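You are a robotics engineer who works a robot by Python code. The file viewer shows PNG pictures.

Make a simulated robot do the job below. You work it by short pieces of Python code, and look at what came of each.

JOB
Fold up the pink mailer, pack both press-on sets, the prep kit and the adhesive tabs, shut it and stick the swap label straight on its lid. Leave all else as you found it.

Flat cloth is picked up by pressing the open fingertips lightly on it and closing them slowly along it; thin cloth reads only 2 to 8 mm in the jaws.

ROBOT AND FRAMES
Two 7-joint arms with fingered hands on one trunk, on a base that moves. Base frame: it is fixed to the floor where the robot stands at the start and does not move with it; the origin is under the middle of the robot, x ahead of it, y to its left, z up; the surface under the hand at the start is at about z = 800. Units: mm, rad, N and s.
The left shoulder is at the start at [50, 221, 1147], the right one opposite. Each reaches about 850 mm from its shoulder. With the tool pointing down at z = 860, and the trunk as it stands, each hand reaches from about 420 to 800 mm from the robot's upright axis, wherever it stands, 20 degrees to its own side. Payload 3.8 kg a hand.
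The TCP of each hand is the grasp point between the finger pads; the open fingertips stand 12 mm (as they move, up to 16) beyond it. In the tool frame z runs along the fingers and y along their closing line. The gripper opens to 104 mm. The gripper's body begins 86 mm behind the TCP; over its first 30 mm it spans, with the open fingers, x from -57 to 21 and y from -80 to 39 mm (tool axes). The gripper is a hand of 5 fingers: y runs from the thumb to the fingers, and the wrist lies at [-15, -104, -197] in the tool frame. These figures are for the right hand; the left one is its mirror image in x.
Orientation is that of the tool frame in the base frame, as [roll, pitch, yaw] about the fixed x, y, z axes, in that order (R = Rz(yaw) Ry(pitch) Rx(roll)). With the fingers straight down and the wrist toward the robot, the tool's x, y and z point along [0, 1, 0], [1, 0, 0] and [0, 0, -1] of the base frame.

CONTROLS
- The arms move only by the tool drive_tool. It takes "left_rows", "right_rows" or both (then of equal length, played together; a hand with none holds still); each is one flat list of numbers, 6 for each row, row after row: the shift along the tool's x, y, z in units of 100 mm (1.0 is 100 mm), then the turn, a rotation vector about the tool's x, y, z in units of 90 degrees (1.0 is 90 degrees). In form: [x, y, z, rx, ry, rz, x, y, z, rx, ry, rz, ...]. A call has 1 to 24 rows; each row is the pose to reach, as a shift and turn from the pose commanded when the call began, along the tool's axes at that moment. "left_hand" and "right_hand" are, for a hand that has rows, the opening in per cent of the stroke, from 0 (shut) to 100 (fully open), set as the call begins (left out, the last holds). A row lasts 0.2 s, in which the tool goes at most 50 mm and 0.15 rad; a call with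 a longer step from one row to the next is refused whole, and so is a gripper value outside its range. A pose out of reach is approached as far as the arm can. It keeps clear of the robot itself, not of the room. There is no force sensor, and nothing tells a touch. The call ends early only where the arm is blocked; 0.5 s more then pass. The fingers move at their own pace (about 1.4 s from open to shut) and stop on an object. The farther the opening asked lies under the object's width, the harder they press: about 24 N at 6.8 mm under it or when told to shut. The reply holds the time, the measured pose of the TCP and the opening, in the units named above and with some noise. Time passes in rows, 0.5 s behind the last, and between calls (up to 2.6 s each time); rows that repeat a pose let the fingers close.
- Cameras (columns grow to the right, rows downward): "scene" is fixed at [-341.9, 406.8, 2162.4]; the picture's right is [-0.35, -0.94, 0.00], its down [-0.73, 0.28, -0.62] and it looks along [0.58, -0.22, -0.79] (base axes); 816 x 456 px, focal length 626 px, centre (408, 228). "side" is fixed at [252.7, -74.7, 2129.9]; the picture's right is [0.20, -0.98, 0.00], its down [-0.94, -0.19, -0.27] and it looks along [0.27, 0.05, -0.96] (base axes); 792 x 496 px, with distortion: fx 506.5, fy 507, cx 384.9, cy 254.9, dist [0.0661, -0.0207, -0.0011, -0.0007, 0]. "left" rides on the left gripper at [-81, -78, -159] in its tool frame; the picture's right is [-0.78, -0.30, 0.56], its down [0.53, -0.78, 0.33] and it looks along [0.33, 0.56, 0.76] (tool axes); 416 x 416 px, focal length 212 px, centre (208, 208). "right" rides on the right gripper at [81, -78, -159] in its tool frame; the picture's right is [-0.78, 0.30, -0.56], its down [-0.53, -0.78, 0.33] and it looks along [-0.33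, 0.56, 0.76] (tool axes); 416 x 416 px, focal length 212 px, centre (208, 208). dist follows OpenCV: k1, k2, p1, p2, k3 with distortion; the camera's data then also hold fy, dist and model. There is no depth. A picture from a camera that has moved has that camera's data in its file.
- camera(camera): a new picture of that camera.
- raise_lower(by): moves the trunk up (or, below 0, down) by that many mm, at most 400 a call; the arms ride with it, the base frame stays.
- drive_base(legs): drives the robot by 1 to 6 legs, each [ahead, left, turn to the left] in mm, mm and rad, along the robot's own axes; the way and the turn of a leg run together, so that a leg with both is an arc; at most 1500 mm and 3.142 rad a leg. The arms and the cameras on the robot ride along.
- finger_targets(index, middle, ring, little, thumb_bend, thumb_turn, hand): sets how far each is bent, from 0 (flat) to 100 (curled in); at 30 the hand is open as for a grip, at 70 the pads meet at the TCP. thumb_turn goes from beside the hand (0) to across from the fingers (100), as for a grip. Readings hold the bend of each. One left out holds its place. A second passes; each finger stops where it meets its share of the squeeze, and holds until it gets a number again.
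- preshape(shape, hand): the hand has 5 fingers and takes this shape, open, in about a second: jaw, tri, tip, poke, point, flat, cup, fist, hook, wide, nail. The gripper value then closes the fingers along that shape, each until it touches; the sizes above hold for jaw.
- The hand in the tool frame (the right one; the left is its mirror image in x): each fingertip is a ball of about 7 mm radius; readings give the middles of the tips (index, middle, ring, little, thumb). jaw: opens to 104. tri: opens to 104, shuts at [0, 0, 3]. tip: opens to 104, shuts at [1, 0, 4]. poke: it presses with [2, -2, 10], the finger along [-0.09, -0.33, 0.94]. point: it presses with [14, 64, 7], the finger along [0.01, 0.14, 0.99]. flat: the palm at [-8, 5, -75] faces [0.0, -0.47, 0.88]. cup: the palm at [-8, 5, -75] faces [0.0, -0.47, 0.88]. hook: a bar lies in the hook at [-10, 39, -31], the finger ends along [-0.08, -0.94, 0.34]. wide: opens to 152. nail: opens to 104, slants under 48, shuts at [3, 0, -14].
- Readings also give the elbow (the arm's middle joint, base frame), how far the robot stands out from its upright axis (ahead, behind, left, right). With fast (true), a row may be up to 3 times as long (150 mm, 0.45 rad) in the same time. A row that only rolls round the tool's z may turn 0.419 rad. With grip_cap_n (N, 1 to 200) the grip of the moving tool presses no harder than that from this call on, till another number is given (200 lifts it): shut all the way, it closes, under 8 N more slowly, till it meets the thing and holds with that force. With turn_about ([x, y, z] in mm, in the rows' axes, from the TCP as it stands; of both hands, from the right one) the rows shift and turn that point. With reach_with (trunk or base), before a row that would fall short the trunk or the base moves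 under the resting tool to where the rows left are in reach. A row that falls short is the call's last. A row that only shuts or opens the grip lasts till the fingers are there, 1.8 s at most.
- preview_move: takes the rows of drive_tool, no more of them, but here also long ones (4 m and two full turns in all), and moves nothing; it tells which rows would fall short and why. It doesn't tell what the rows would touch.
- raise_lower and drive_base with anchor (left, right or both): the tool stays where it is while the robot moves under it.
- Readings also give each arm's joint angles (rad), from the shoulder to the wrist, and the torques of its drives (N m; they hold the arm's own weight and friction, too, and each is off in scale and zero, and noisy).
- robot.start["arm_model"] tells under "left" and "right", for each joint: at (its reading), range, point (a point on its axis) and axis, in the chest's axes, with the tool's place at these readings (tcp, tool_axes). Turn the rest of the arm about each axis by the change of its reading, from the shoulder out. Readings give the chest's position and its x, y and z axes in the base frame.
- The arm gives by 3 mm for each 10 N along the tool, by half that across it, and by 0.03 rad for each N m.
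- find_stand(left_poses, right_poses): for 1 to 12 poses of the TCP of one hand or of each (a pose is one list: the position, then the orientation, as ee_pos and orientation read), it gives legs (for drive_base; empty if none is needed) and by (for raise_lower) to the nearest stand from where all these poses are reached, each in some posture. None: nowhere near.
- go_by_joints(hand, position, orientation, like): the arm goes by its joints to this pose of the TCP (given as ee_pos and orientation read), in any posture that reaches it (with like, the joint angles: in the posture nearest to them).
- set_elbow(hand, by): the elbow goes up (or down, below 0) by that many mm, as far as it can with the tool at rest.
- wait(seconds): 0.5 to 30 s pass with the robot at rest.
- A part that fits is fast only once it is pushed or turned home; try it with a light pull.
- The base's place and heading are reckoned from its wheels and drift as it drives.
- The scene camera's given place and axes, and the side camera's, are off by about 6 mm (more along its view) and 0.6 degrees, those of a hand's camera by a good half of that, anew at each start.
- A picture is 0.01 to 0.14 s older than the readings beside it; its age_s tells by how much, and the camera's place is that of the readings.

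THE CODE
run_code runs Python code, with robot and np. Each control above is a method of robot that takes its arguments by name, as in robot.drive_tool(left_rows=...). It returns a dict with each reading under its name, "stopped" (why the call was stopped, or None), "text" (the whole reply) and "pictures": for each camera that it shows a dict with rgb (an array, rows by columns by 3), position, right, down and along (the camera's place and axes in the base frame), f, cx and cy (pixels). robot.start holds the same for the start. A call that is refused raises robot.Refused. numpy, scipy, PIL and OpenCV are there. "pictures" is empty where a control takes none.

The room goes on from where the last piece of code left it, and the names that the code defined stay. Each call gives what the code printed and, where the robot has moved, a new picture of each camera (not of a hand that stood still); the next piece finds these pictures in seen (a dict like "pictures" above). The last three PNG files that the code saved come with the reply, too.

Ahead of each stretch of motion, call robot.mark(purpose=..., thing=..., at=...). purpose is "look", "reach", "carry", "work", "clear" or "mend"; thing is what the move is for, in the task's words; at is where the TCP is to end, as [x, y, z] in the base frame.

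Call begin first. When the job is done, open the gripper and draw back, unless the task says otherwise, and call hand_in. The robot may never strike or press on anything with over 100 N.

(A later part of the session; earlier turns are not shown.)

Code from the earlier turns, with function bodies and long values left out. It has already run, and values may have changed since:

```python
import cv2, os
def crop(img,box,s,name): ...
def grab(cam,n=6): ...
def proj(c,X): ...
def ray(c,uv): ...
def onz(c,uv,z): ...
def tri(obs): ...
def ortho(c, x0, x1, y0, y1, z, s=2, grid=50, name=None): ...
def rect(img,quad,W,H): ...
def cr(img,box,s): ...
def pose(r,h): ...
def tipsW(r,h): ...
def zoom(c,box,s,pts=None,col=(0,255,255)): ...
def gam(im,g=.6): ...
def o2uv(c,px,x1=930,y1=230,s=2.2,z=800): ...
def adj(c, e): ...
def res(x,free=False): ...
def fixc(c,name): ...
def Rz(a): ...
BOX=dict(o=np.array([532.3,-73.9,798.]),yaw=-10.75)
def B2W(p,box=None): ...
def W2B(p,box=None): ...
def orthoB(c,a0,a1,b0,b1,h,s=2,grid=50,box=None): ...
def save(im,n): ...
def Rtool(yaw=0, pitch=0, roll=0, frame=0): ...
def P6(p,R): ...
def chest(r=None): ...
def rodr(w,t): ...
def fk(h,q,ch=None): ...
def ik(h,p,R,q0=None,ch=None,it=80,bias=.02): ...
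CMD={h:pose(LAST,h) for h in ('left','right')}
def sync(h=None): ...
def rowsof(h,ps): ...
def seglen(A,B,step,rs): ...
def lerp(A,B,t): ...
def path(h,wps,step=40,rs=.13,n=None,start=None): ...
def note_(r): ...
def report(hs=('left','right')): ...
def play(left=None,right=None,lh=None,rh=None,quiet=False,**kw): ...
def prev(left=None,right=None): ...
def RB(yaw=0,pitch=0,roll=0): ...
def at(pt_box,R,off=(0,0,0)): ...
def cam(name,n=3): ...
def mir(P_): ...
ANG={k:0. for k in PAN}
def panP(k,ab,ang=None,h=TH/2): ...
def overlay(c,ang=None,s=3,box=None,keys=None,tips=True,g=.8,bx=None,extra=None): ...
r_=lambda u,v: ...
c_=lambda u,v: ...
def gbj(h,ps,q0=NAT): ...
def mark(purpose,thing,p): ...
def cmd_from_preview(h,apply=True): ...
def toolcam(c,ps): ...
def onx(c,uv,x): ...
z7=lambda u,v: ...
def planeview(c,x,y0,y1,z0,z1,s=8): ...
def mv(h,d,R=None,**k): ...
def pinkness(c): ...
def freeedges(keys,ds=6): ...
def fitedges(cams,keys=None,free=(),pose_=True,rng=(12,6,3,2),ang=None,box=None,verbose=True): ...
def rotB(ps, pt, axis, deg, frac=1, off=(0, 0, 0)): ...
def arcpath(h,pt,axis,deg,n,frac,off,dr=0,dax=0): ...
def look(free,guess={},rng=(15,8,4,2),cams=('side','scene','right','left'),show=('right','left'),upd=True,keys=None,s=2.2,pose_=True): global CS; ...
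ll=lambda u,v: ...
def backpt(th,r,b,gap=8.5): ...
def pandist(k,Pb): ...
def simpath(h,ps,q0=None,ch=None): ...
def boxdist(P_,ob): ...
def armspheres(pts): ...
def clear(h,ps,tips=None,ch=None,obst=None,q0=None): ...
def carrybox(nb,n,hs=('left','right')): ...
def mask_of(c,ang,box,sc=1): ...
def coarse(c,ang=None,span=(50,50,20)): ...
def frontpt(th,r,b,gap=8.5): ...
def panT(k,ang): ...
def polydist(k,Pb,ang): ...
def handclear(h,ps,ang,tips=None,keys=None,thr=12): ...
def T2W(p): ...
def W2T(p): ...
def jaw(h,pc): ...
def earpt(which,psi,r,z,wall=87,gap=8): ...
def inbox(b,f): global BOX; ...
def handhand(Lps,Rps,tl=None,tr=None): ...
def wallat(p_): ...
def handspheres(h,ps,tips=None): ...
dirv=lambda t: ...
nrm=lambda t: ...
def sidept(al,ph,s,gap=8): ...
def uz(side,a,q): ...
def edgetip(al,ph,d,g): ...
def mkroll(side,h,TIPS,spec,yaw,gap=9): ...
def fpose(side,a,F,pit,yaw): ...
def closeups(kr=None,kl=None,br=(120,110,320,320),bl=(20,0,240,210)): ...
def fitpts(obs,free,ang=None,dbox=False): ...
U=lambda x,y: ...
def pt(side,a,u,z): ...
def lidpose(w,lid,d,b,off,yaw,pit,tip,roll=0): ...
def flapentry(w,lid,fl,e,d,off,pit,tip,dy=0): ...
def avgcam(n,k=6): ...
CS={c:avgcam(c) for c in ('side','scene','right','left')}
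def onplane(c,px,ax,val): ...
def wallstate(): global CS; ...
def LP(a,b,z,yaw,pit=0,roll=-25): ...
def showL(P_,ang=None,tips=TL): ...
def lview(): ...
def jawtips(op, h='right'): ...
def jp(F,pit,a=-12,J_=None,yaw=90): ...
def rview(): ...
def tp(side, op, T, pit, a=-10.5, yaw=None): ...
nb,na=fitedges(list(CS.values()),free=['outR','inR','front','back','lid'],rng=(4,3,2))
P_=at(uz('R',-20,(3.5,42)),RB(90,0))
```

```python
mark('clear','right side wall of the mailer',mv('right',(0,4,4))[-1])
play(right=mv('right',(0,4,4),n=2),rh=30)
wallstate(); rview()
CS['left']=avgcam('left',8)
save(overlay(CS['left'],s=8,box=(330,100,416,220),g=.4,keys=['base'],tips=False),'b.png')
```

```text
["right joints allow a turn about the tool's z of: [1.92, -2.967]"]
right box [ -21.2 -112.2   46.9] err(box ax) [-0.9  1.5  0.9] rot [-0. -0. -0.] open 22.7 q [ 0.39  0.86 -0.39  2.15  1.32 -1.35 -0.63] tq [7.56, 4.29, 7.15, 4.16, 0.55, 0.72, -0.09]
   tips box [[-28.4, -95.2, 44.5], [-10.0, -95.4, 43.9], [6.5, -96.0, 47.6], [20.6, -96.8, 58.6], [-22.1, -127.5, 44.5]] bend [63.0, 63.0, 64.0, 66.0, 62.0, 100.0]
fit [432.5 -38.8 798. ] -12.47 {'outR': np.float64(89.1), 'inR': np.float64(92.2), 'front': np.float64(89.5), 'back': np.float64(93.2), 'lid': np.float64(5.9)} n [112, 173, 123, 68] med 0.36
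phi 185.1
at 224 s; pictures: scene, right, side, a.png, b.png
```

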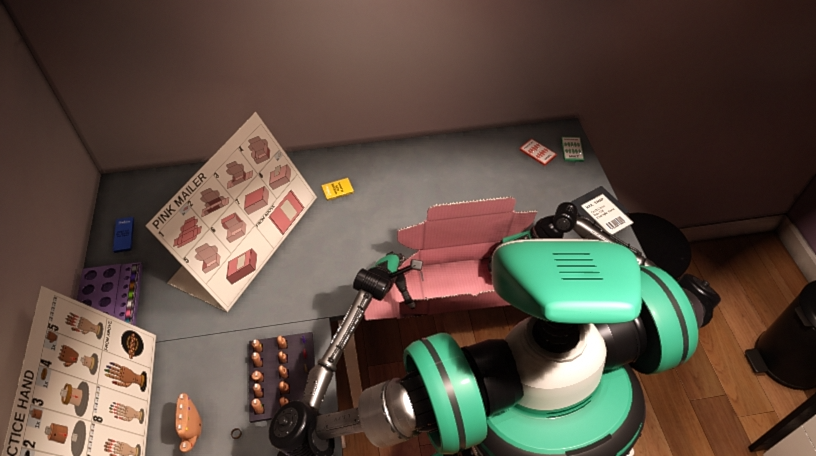

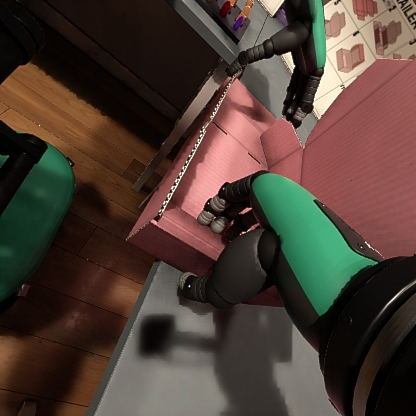

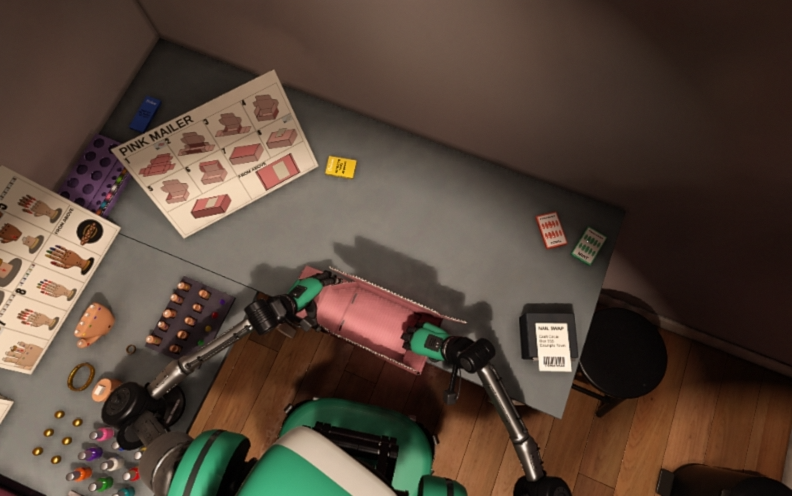

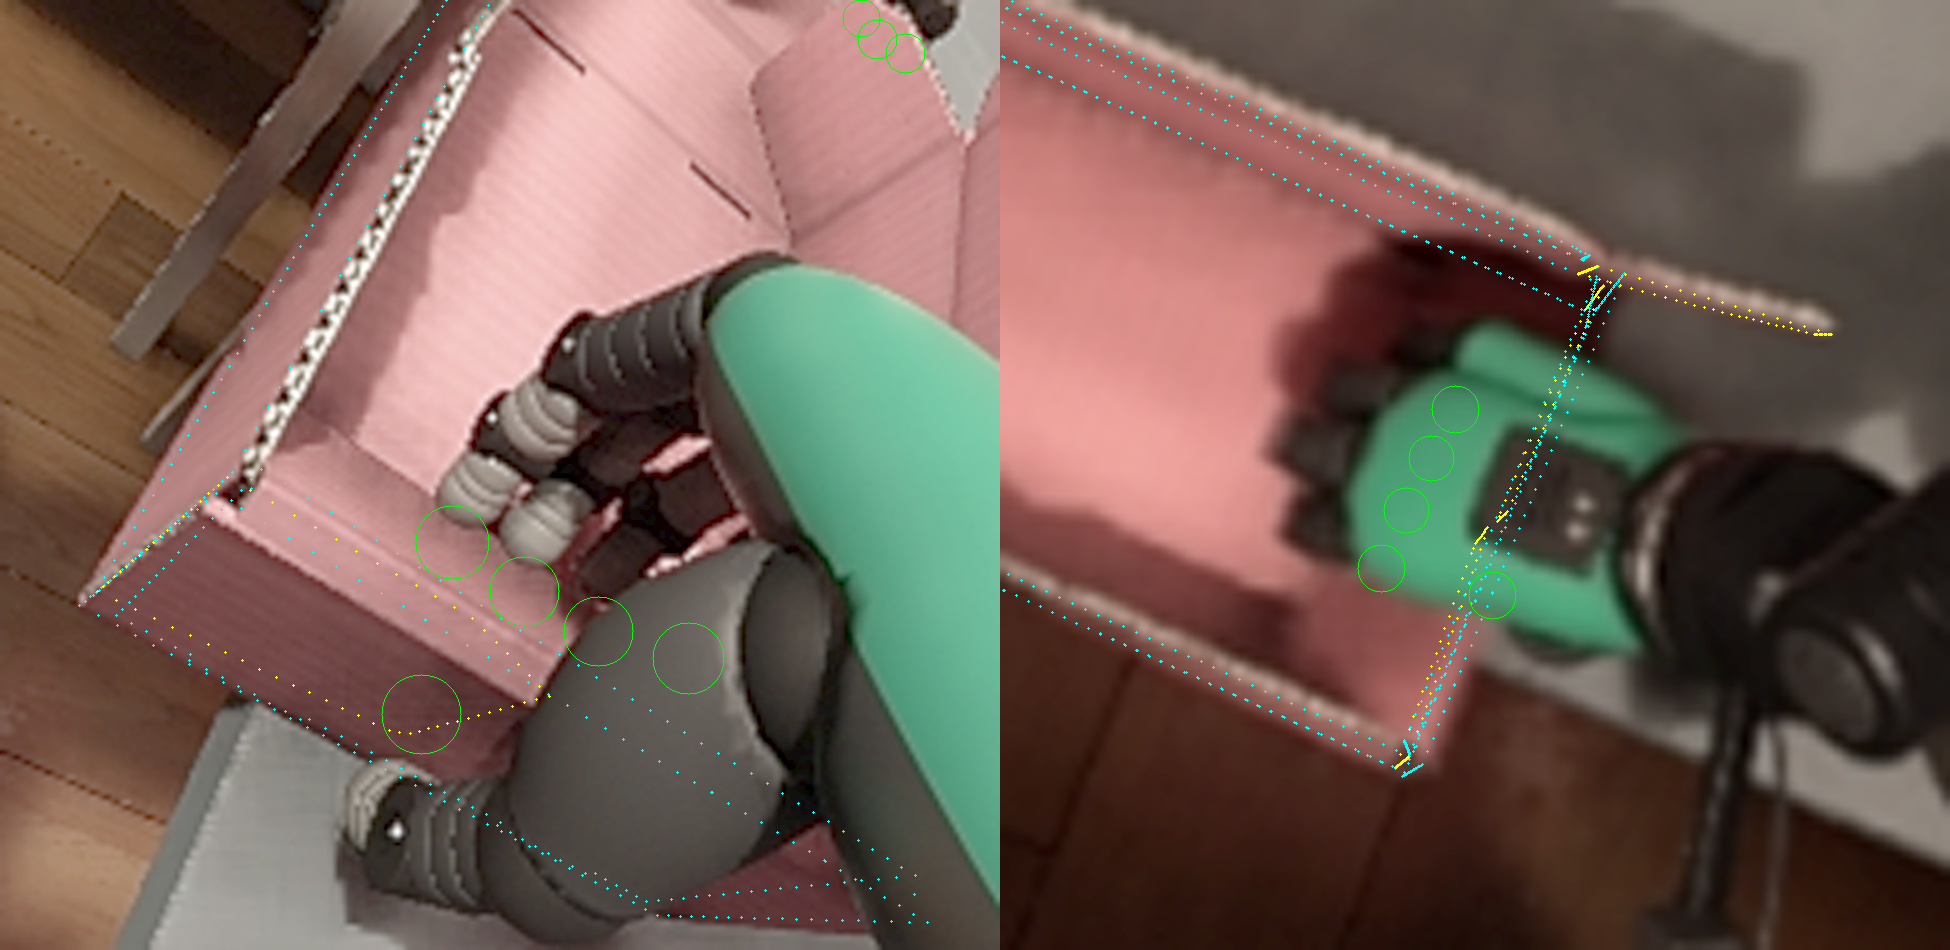

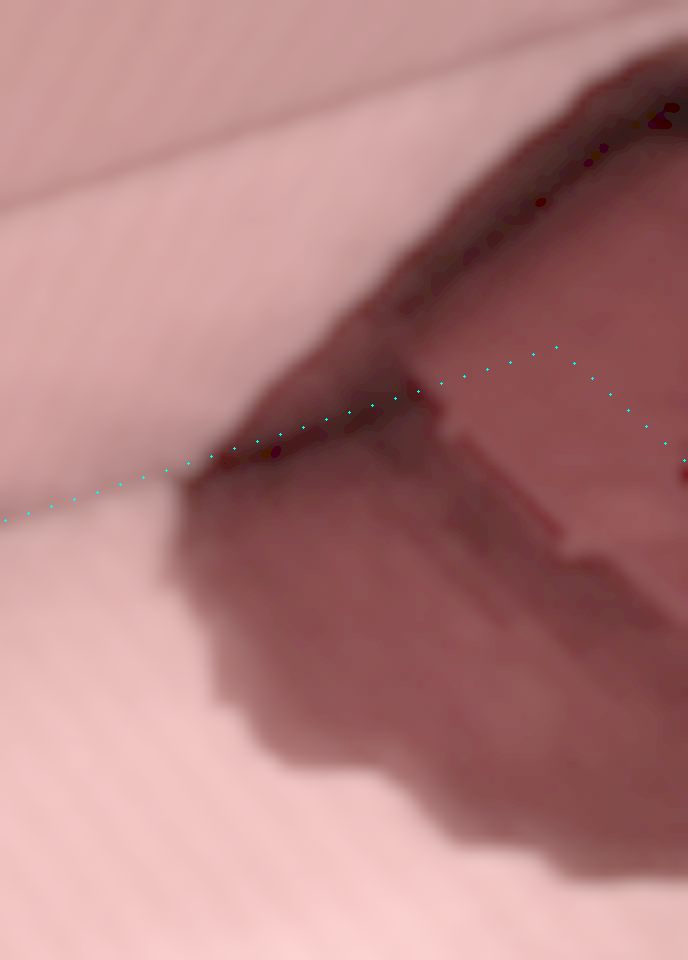

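```python
bxc=dict(o=np.array([435.2,-32.8,798]),yaw=-12.55); c=CS['left']
for nm,P_ in (('corner',(74.2,-118.5,.85)),('foot u8',(69,-110.5,4)),('tab u8',(52,-110.5,1.5)),('tab u8 b',(35,-110.5,1.5)),('tab u4',(52,-114.5,1.5)),('tab u14',(52,-104.5,1.5)),('top',(71.5,-110.5,75))):
    print(nm,((proj(c,B2W(np.array([P_],float),bxc))-[330,100])*8).round(0))
ANG.update(outR=80,spR=68,inR=68)
nb,na=fitedges([CS[k] for k in ('side','scene','right')],free=['outR','inR','front','back','lid'],rng=(8,5,3,2)); BOX.update(nb); ANG.update(na)
ph=ANG['spR']+ANG['inR']; ANG.update(spR=ph/2,inR=ph/2); print(ph)
save(overlay(CS['left'],s=8,box=(330,100,416,220),g=.4,keys=['base','inR'],tips=False),'b.png')
save(overlay(avgcam('right'),s=10,box=(120,190,250,290),g=.55,keys=['outR','spR','inR'],tips=False),'a.png')
r=note_(robot.wait(seconds=.5)) if False else None
```

```text
corner [[515. 355.]]
foot u8 [[501. 376.]]
tab u8 [[569. 458.]]
tab u8 b [[650. 533.]]
tab u4 [[593. 450.]]
tab u14 [[532. 469.]]
top [[800. -54.]]
fit [433.  -38.6 798. ] -12.53 {'outR': np.float64(84.0), 'inR': np.float64(74.5), 'front': np.float64(89.2), 'back': np.float64(93.5), 'lid': np.float64(5.6)} n [118, 181, 125] med 0.33
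142.54460565420766
at 224 s; pictures: b.png, a.png
```

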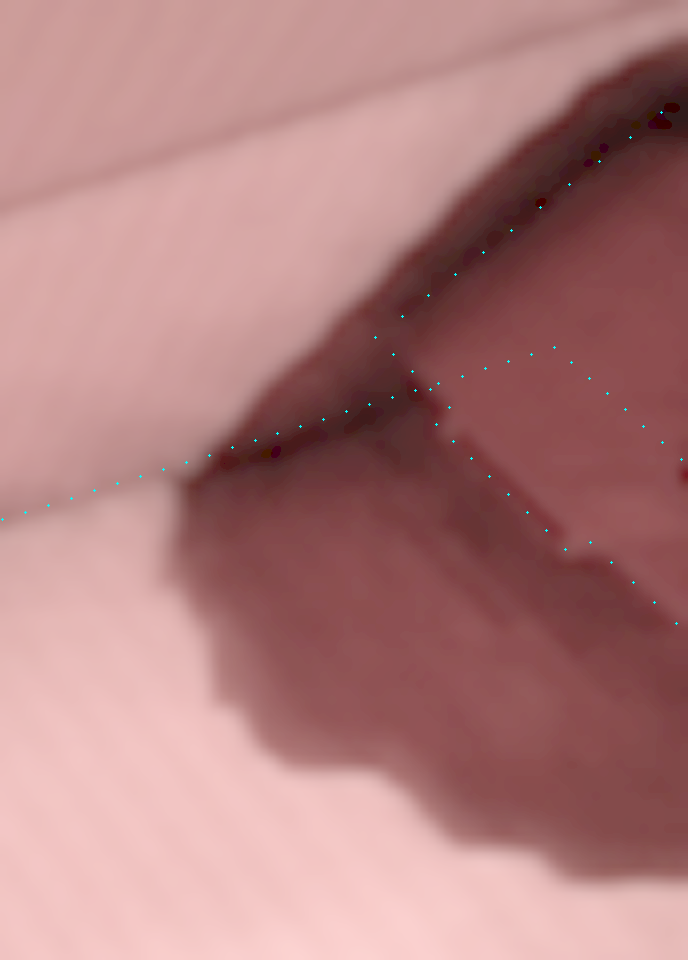

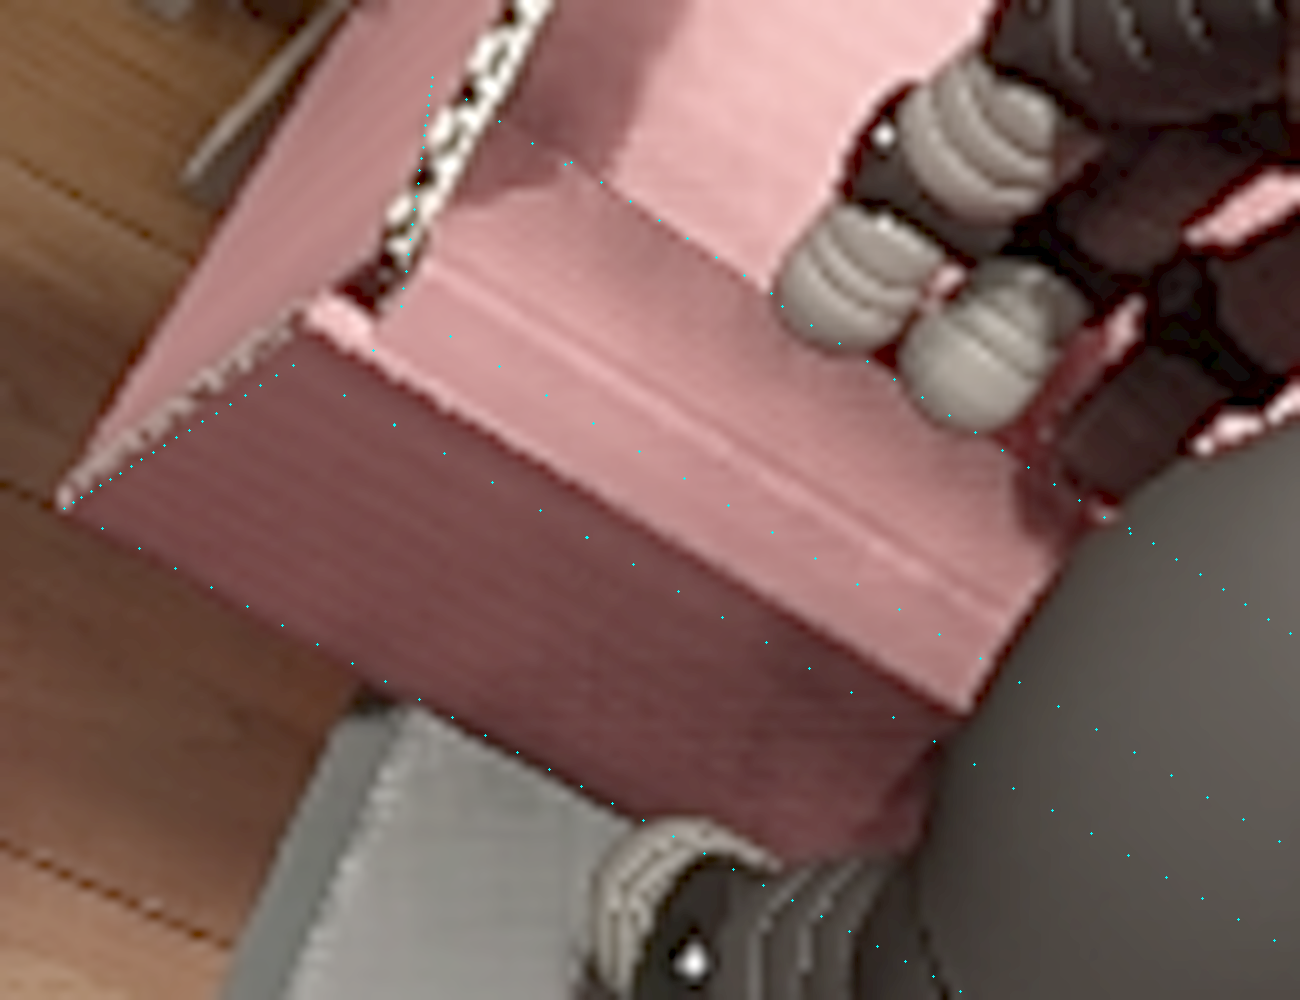

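```python
mark('work','right inner wall: press its tabs into the slots',at(uz('R',-15,(4.5,28)),RB(90,0)))
def wp(u,z,a=-15,side='R'): return at(uz(side,a,(u,z)),RB(90 if side=='R' else -90,0))
print(W2B(CMD['right'][0]))
play(right=path('right',[wp(13,43)],n=2),rh=18)
play(right=path('right',[wp(9.5,38)],n=2),rh=13)
play(right=path('right',[wp(7,33)],n=2),rh=9)
ANG.update(outR=90,spR=88,inR=88)
def slotview():
    global CS
    CS={c:avgcam(c,5) for c in ('side','scene','right','left')}
    nb,na=fitedges([CS[k] for k in ('side','scene','right')],free=['outR','front','back','lid'],rng=(6,4,2)); BOX.update(nb); ANG.update(na)
    save(np.hstack([overlay(CS['right'],s=9,box=(120,170,250,276),g=.55,keys=['outR','spR','inR'],tips=True)[:954],overlay(CS['left'],s=9,box=(336,100,416,206),g=.4,keys=['base','inR'],tips=False)[:954]]),'a.png')
slotview()
```

```text
[ -19.41545259 -107.53418623   46.        ]
["right joints allow a turn about the tool's z of: [1.92, -2.967]"]
right box [ -15.5 -104.2   42.8] err(box ax) [-0.5  1.3 -0.2] rot [-0.1  0.2 -0.1] open 31.9 q [ 0.4   0.84 -0.4   2.13  1.31 -1.35 -0.63] tq [7.98, 4.58, 7.11, 4.64, 0.72, 1.04, -0.06]
   tips box [[-21.5, -84.5, 41.0], [-4.6, -83.6, 40.6], [13.2, -81.3, 43.0], [27.0, -79.5, 54.8], [-17.6, -114.5, 43.3]] bend [62.0, 60.0, 58.0, 58.0, 62.0, 100.0]
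["right joints allow a turn about the tool's z of: [2.443, -2.967]"]
right box [ -15.7 -109.8   38.9] err(box ax) [-0.7 -0.8  0.9] rot [ 0.1 -0.1 -0.1] open 18.7 q [ 0.38  0.85 -0.4   2.13  1.32 -1.34 -0.65] tq [6.57, 6.09, 6.17, 3.57, 0.18, 0.19, -0.1]
   tips box [[-21.8, -94.8, 36.4], [-5.2, -96.1, 36.5], [11.4, -96.0, 39.6], [26.0, -95.0, 50.8], [-15.8, -121.0, 37.9]] bend [66.0, 65.0, 65.0, 66.0, 64.0, 100.0]
["right joints allow a turn about the tool's z of: [2.443, -2.967]"]
right box [ -15.5 -111.2   36.1] err(box ax) [-0.5  0.3  3.1] rot [ 0.1 -0.  -0.1] open 15.3 q [ 0.37  0.86 -0.39  2.12  1.32 -1.33 -0.66] tq [6.62, 5.46, 5.6, 2.47, -0.19, 0.23, -0.1]
   tips box [[-21.9, -98.3, 32.6], [-4.6, -98.3, 32.9], [11.3, -99.0, 36.2], [26.0, -98.6, 48.7], [-15.8, -120.1, 35.5]] bend [67.0, 66.0, 66.0, 68.0, 65.0, 100.0]
fit [431.4 -33.6 798. ] -12.53 {'outR': np.float64(90.6), 'front': np.float64(91.8), 'back': np.float64(91.2), 'lid': np.float64(7.5)} n [111, 173, 113] med 0.27
at 227 s; pictures: scene, right, side, a.png
```

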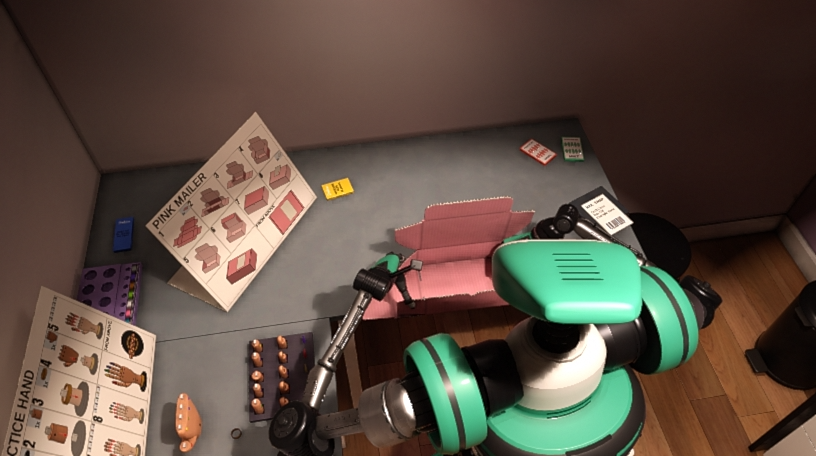

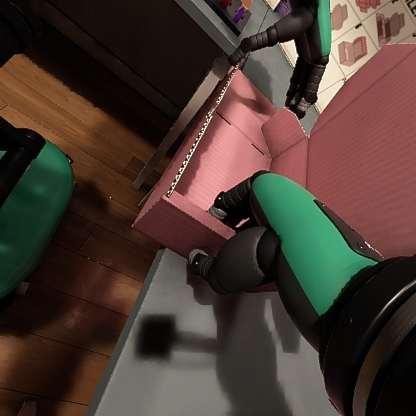

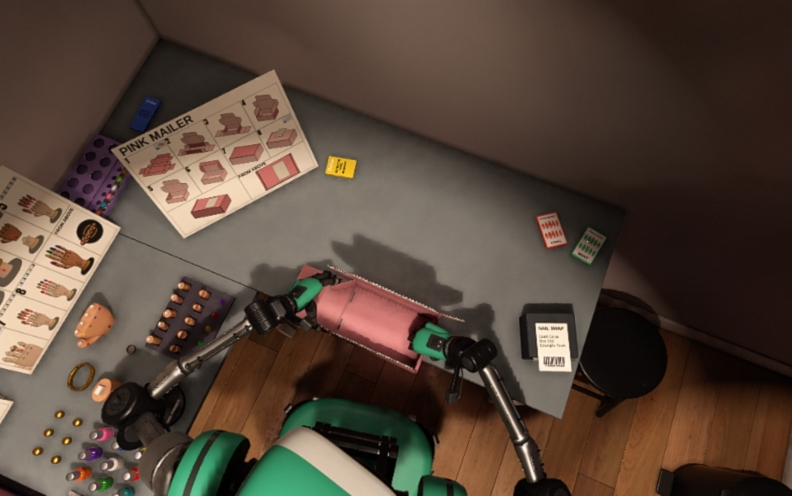

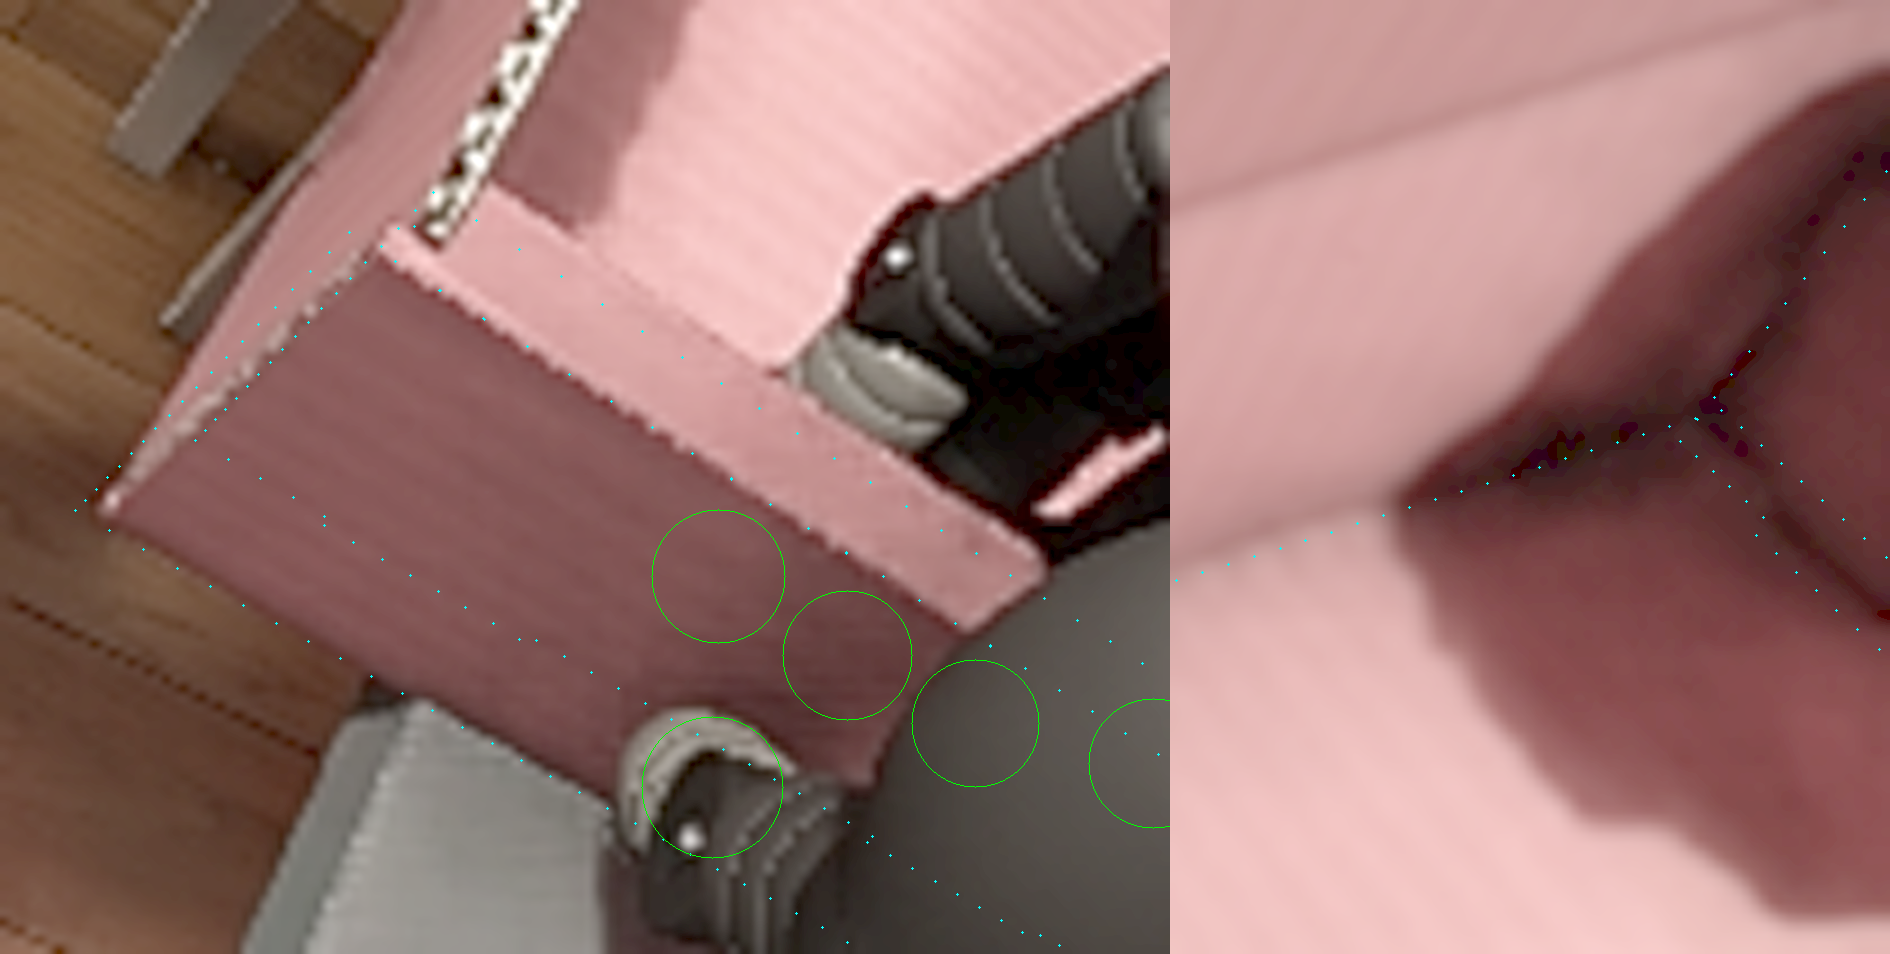

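```python
print(W2B(CMD['right'][0]))
play(right=mv('right',(0,0,-6),n=3),rh=0)
slotview(); import shutil
CSa=CS
save(np.hstack([overlay(CS['right'],s=9,box=(120,170,250,276),g=.55,keys=['outR','spR','inR'],tips=True)[:954],overlay(CS['left'],s=9,box=(336,100,416,206),g=.4,keys=['base','inR'],tips=False)[:954]]),'b.png')
```

```text
[ -12.40089148 -116.06451315   33.        ]
["right joints allow a turn about the tool's z of: [2.443, -2.967]"]
right box [ -13.  -116.8   32.6] err(box ax) [-0.6 -0.8  5.6] rot [ 0.1 -0.3  0. ] open 12.9 q [ 0.37  0.86 -0.39  2.12  1.31 -1.32 -0.67] tq [3.94, 4.41, 2.96, 1.59, -0.25, 0.42, -0.1]
   tips box [[-18.6, -105.3, 30.3], [-2.3, -105.8, 30.9], [14.8, -105.3, 32.3], [28.6, -104.8, 45.5], [-13.3, -124.8, 31.1]] bend [70.0, 69.0, 68.0, 68.0, 67.0, 100.0]
fit [432.2 -33.4 798. ] -12.61 {'outR': np.float64(90.1), 'front': np.float64(91.7), 'back': np.float64(91.9), 'lid': np.float64(6.8)} n [121, 180, 115] med 0.3
at 228 s; pictures: scene, side, a.png, b.png
```

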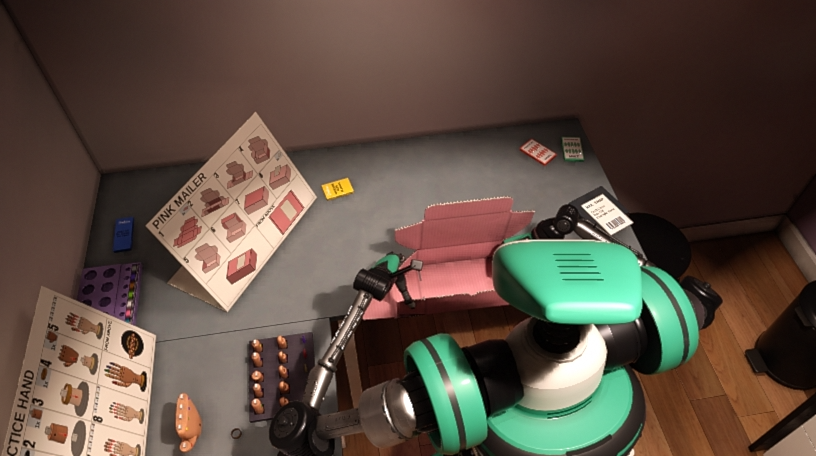

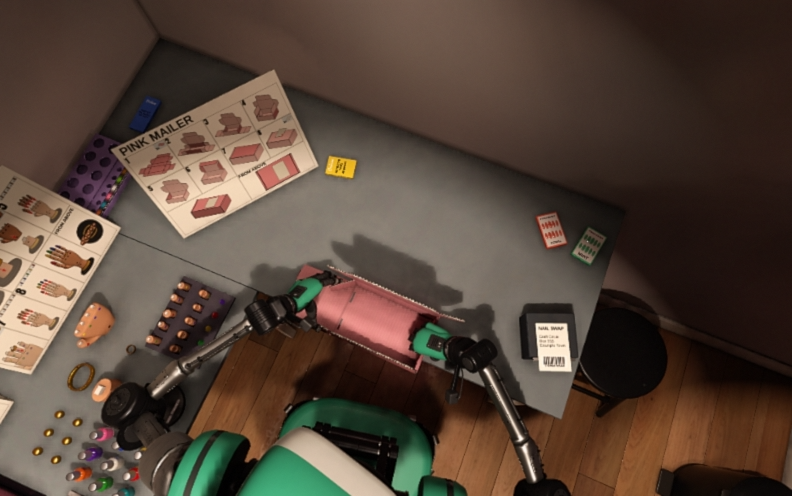

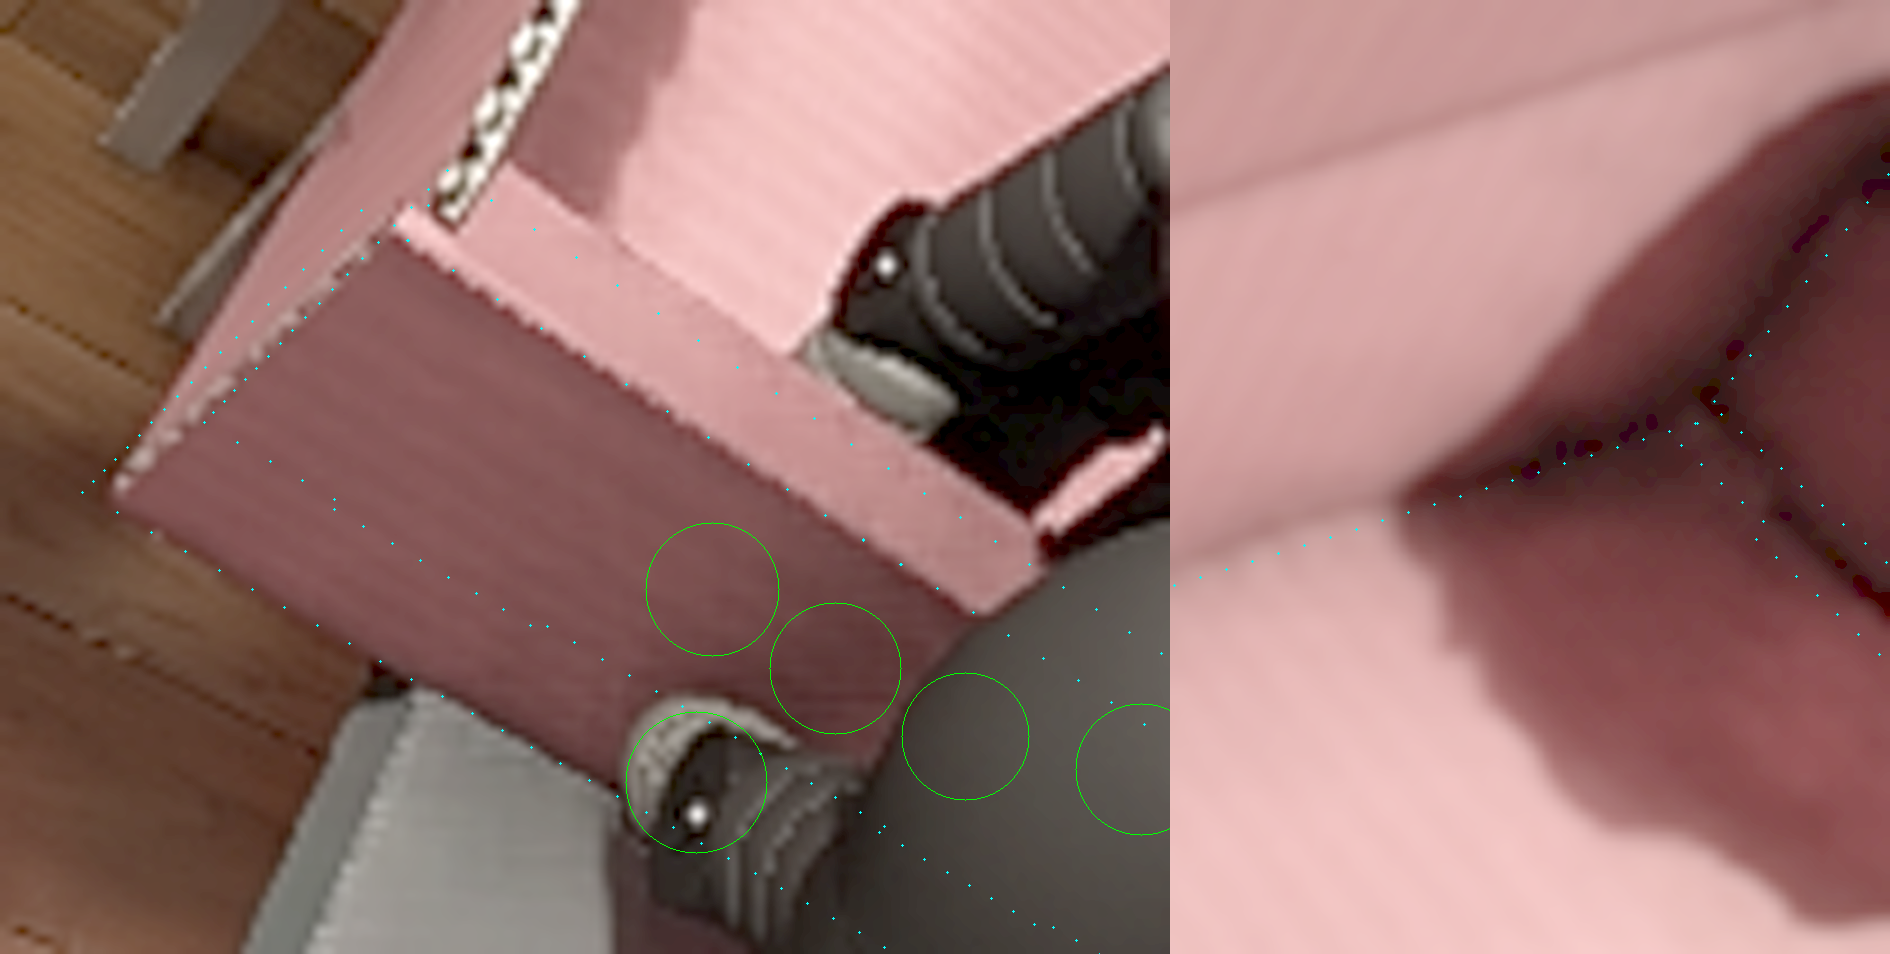

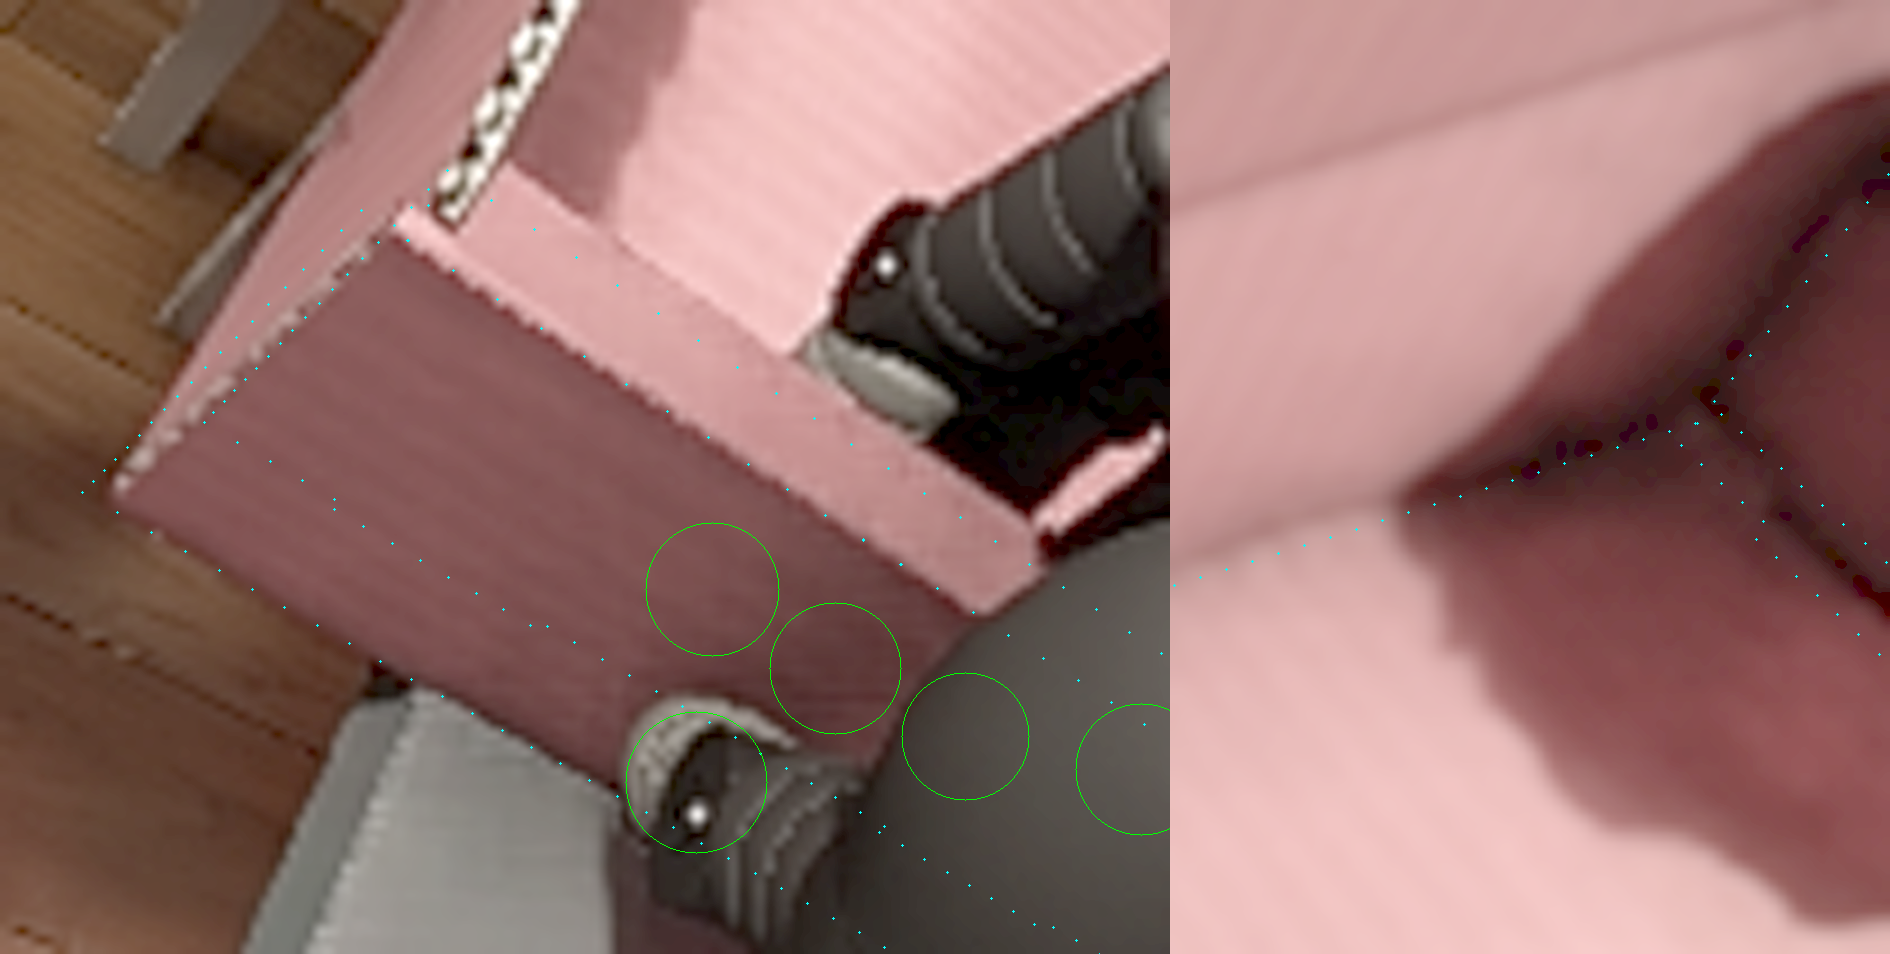

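```python
mark('clear','right side wall of the mailer',CMD['right'])
play(right=[CMD['right']],rh=10)
play(right=mv('right',(0,2,2),n=1)*2,rh=20)
slotview()
```

```text
["right joints allow a turn about the tool's z of: [2.443, -2.967]"]
right box [ -13.6 -117.    28.5] err(box ax) [-0.6 -0.6  1.5] rot [ 0.  -0.  -0.1] open 15.9 q [ 0.36  0.86 -0.4   2.11  1.31 -1.32 -0.67] tq [6.61, 4.96, 6.16, 3.39, 0.22, 0.44, -0.11]
   tips box [[-19.2, -104.3, 26.1], [-2.4, -103.9, 26.5], [14.1, -103.8, 27.9], [28.5, -104.1, 39.9], [-13.5, -127.0, 26.6]] bend [68.0, 67.0, 66.0, 68.0, 65.0, 100.0]
["right joints allow a turn about the tool's z of: [2.443, -2.967]"]
right box [ -13.8 -114.8   28.8] err(box ax) [-0.8 -0.4 -0.2] rot [ 0.1 -0.1 -0.2] open 31.0 q [ 0.37  0.85 -0.41  2.11  1.3  -1.32 -0.66] tq [6.88, 5.22, 6.93, 3.59, 0.42, 0.4, -0.05]
   tips box [[-19.2, -90.8, 24.6], [-2.8, -89.6, 25.2], [14.1, -92.0, 29.4], [28.7, -91.0, 41.0], [-14.2, -139.0, 25.8]] bend [57.0, 56.0, 58.0, 59.0, 59.0, 100.0]
fit [431.8 -41.5 798. ] -12.31 {'outR': np.float64(90.2), 'front': np.float64(90.5), 'back': np.float64(92.7), 'lid': np.float64(6.2)} n [128, 182, 113] med 0.31
at 229 s; pictures: scene, right, side, a.png
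```

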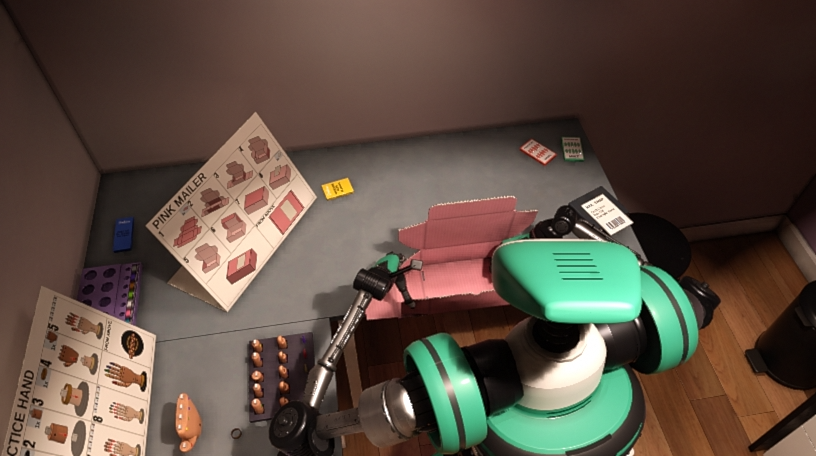

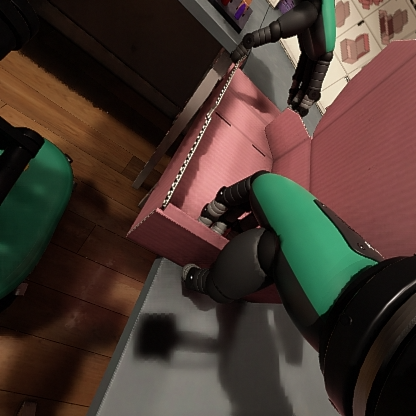

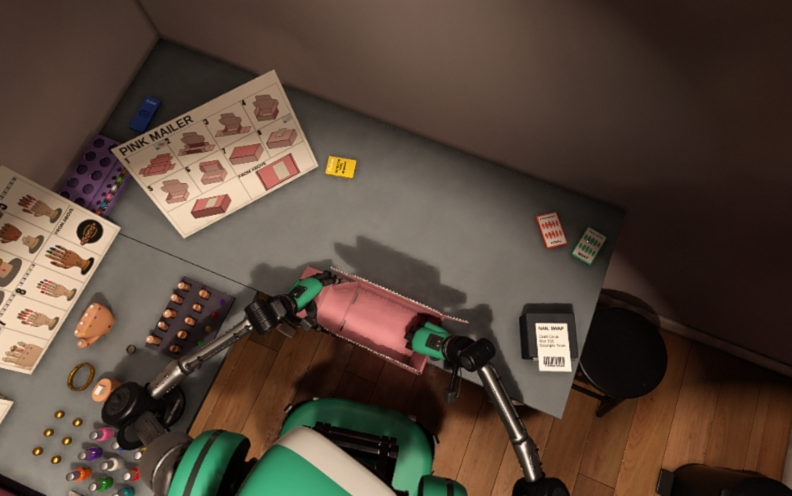

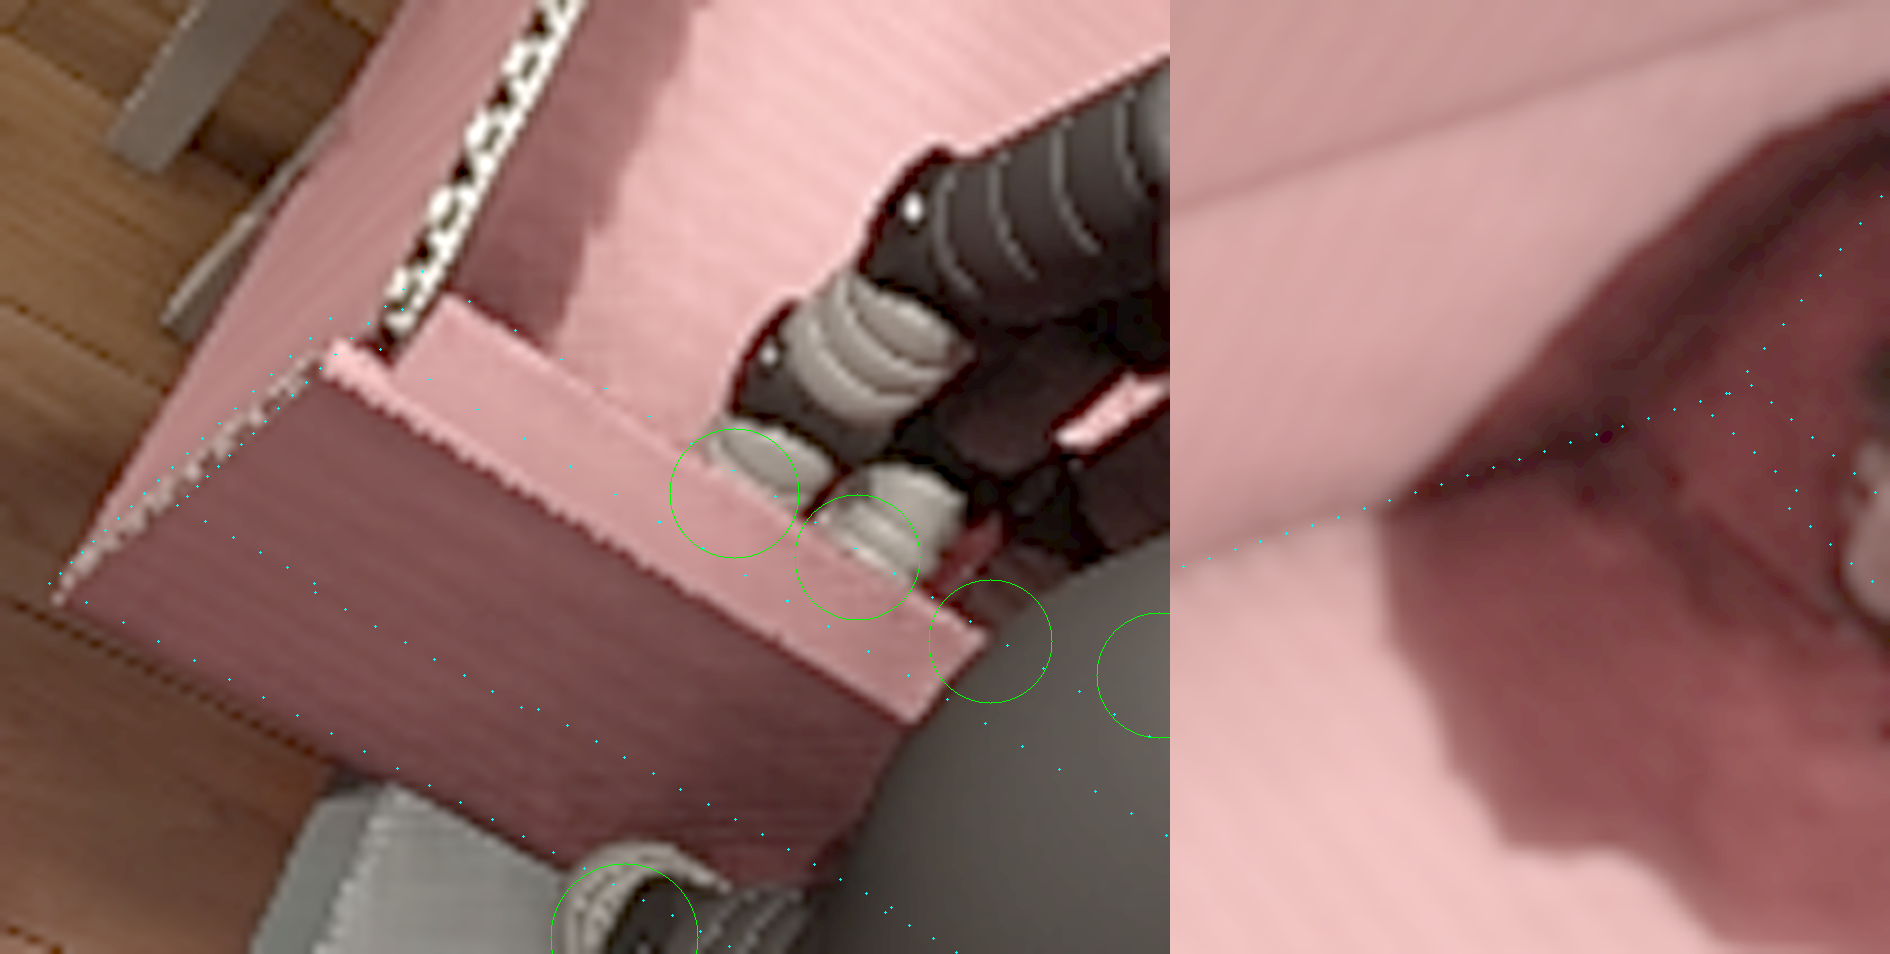

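```python
bxa=dict(o=np.array([432.2,-33.4,798]),yaw=-12.61)
def onplaneB(c,px,ax,val,bx):
    d=np.ravel(ray(c,px)); o=(c['position']-bx['o'])@Rz(bx['yaw']); db=d@Rz(bx['yaw']); t=(val-o[ax])/db[ax]; X=o+t*db; return np.array([X[0],118.5+X[1],X[2]]).round(1)
print((CSa['right']['position']-bxa['o'])@Rz(bxa['yaw']))
f=lambda x,y:(120+x/9,170+y/9)
for nm,px,a_ in (('h1 back',f(985,615),71.5),('h1 back (outer)',f(985,615),75.5),('h2 back',f(1045,578),71.5),('h1 front',f(455,235),-71.5),('h2 front',f(512,160),-71.5)):
    print(nm,onplaneB(CSa['right'],px,0,a_,bxa))
for nm,px,a_ in (('h1 back',f(912,722),71.5),('h2 back',f(990,632),71.5),('h1 front',f(395,370),-71.5),('h2 front',f(447,293),-71.5)):
    print('now',nm,onplaneB(CS['right'],px,0,a_,BOX))
z=lambda c,b,s,g:gam(cv2.resize(c['rgb'][b[1]:b[3],b[0]:b[2]],None,fx=s,fy=s,interpolation=cv2.INTER_CUBIC),g)
save(np.hstack([z(CSa['right'],(205,210,255,265),17,.55),z(CSa['right'],(150,170,200,225),17,.8)]),'a.png')
save(np.hstack([z(CS['left'],(215,190,295,310),8,.8),z(CSa['side'],(395,330,445,390),16,.7)]),'b.png')
```

```text
[ -92.11342793 -194.25342758  193.79023878]
h1 back [ 71.5  85.4 -58.7]
h1 back (outer) [ 75.5  89.4 -64.9]
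h2 back [ 71.5  88.9 -43.8]
h1 front [-71.5  -6.7  88.8]
h2 front [-71.5  -2.7  93.8]
now h1 back [ 71.5  77.7 -78.3]
now h2 back [ 71.5  91.9 -61.7]
now h1 front [-71.5  -4.6  81.8]
now h2 front [-71.5   0.3  85.3]
at 229 s; pictures: a.png, b.png
```

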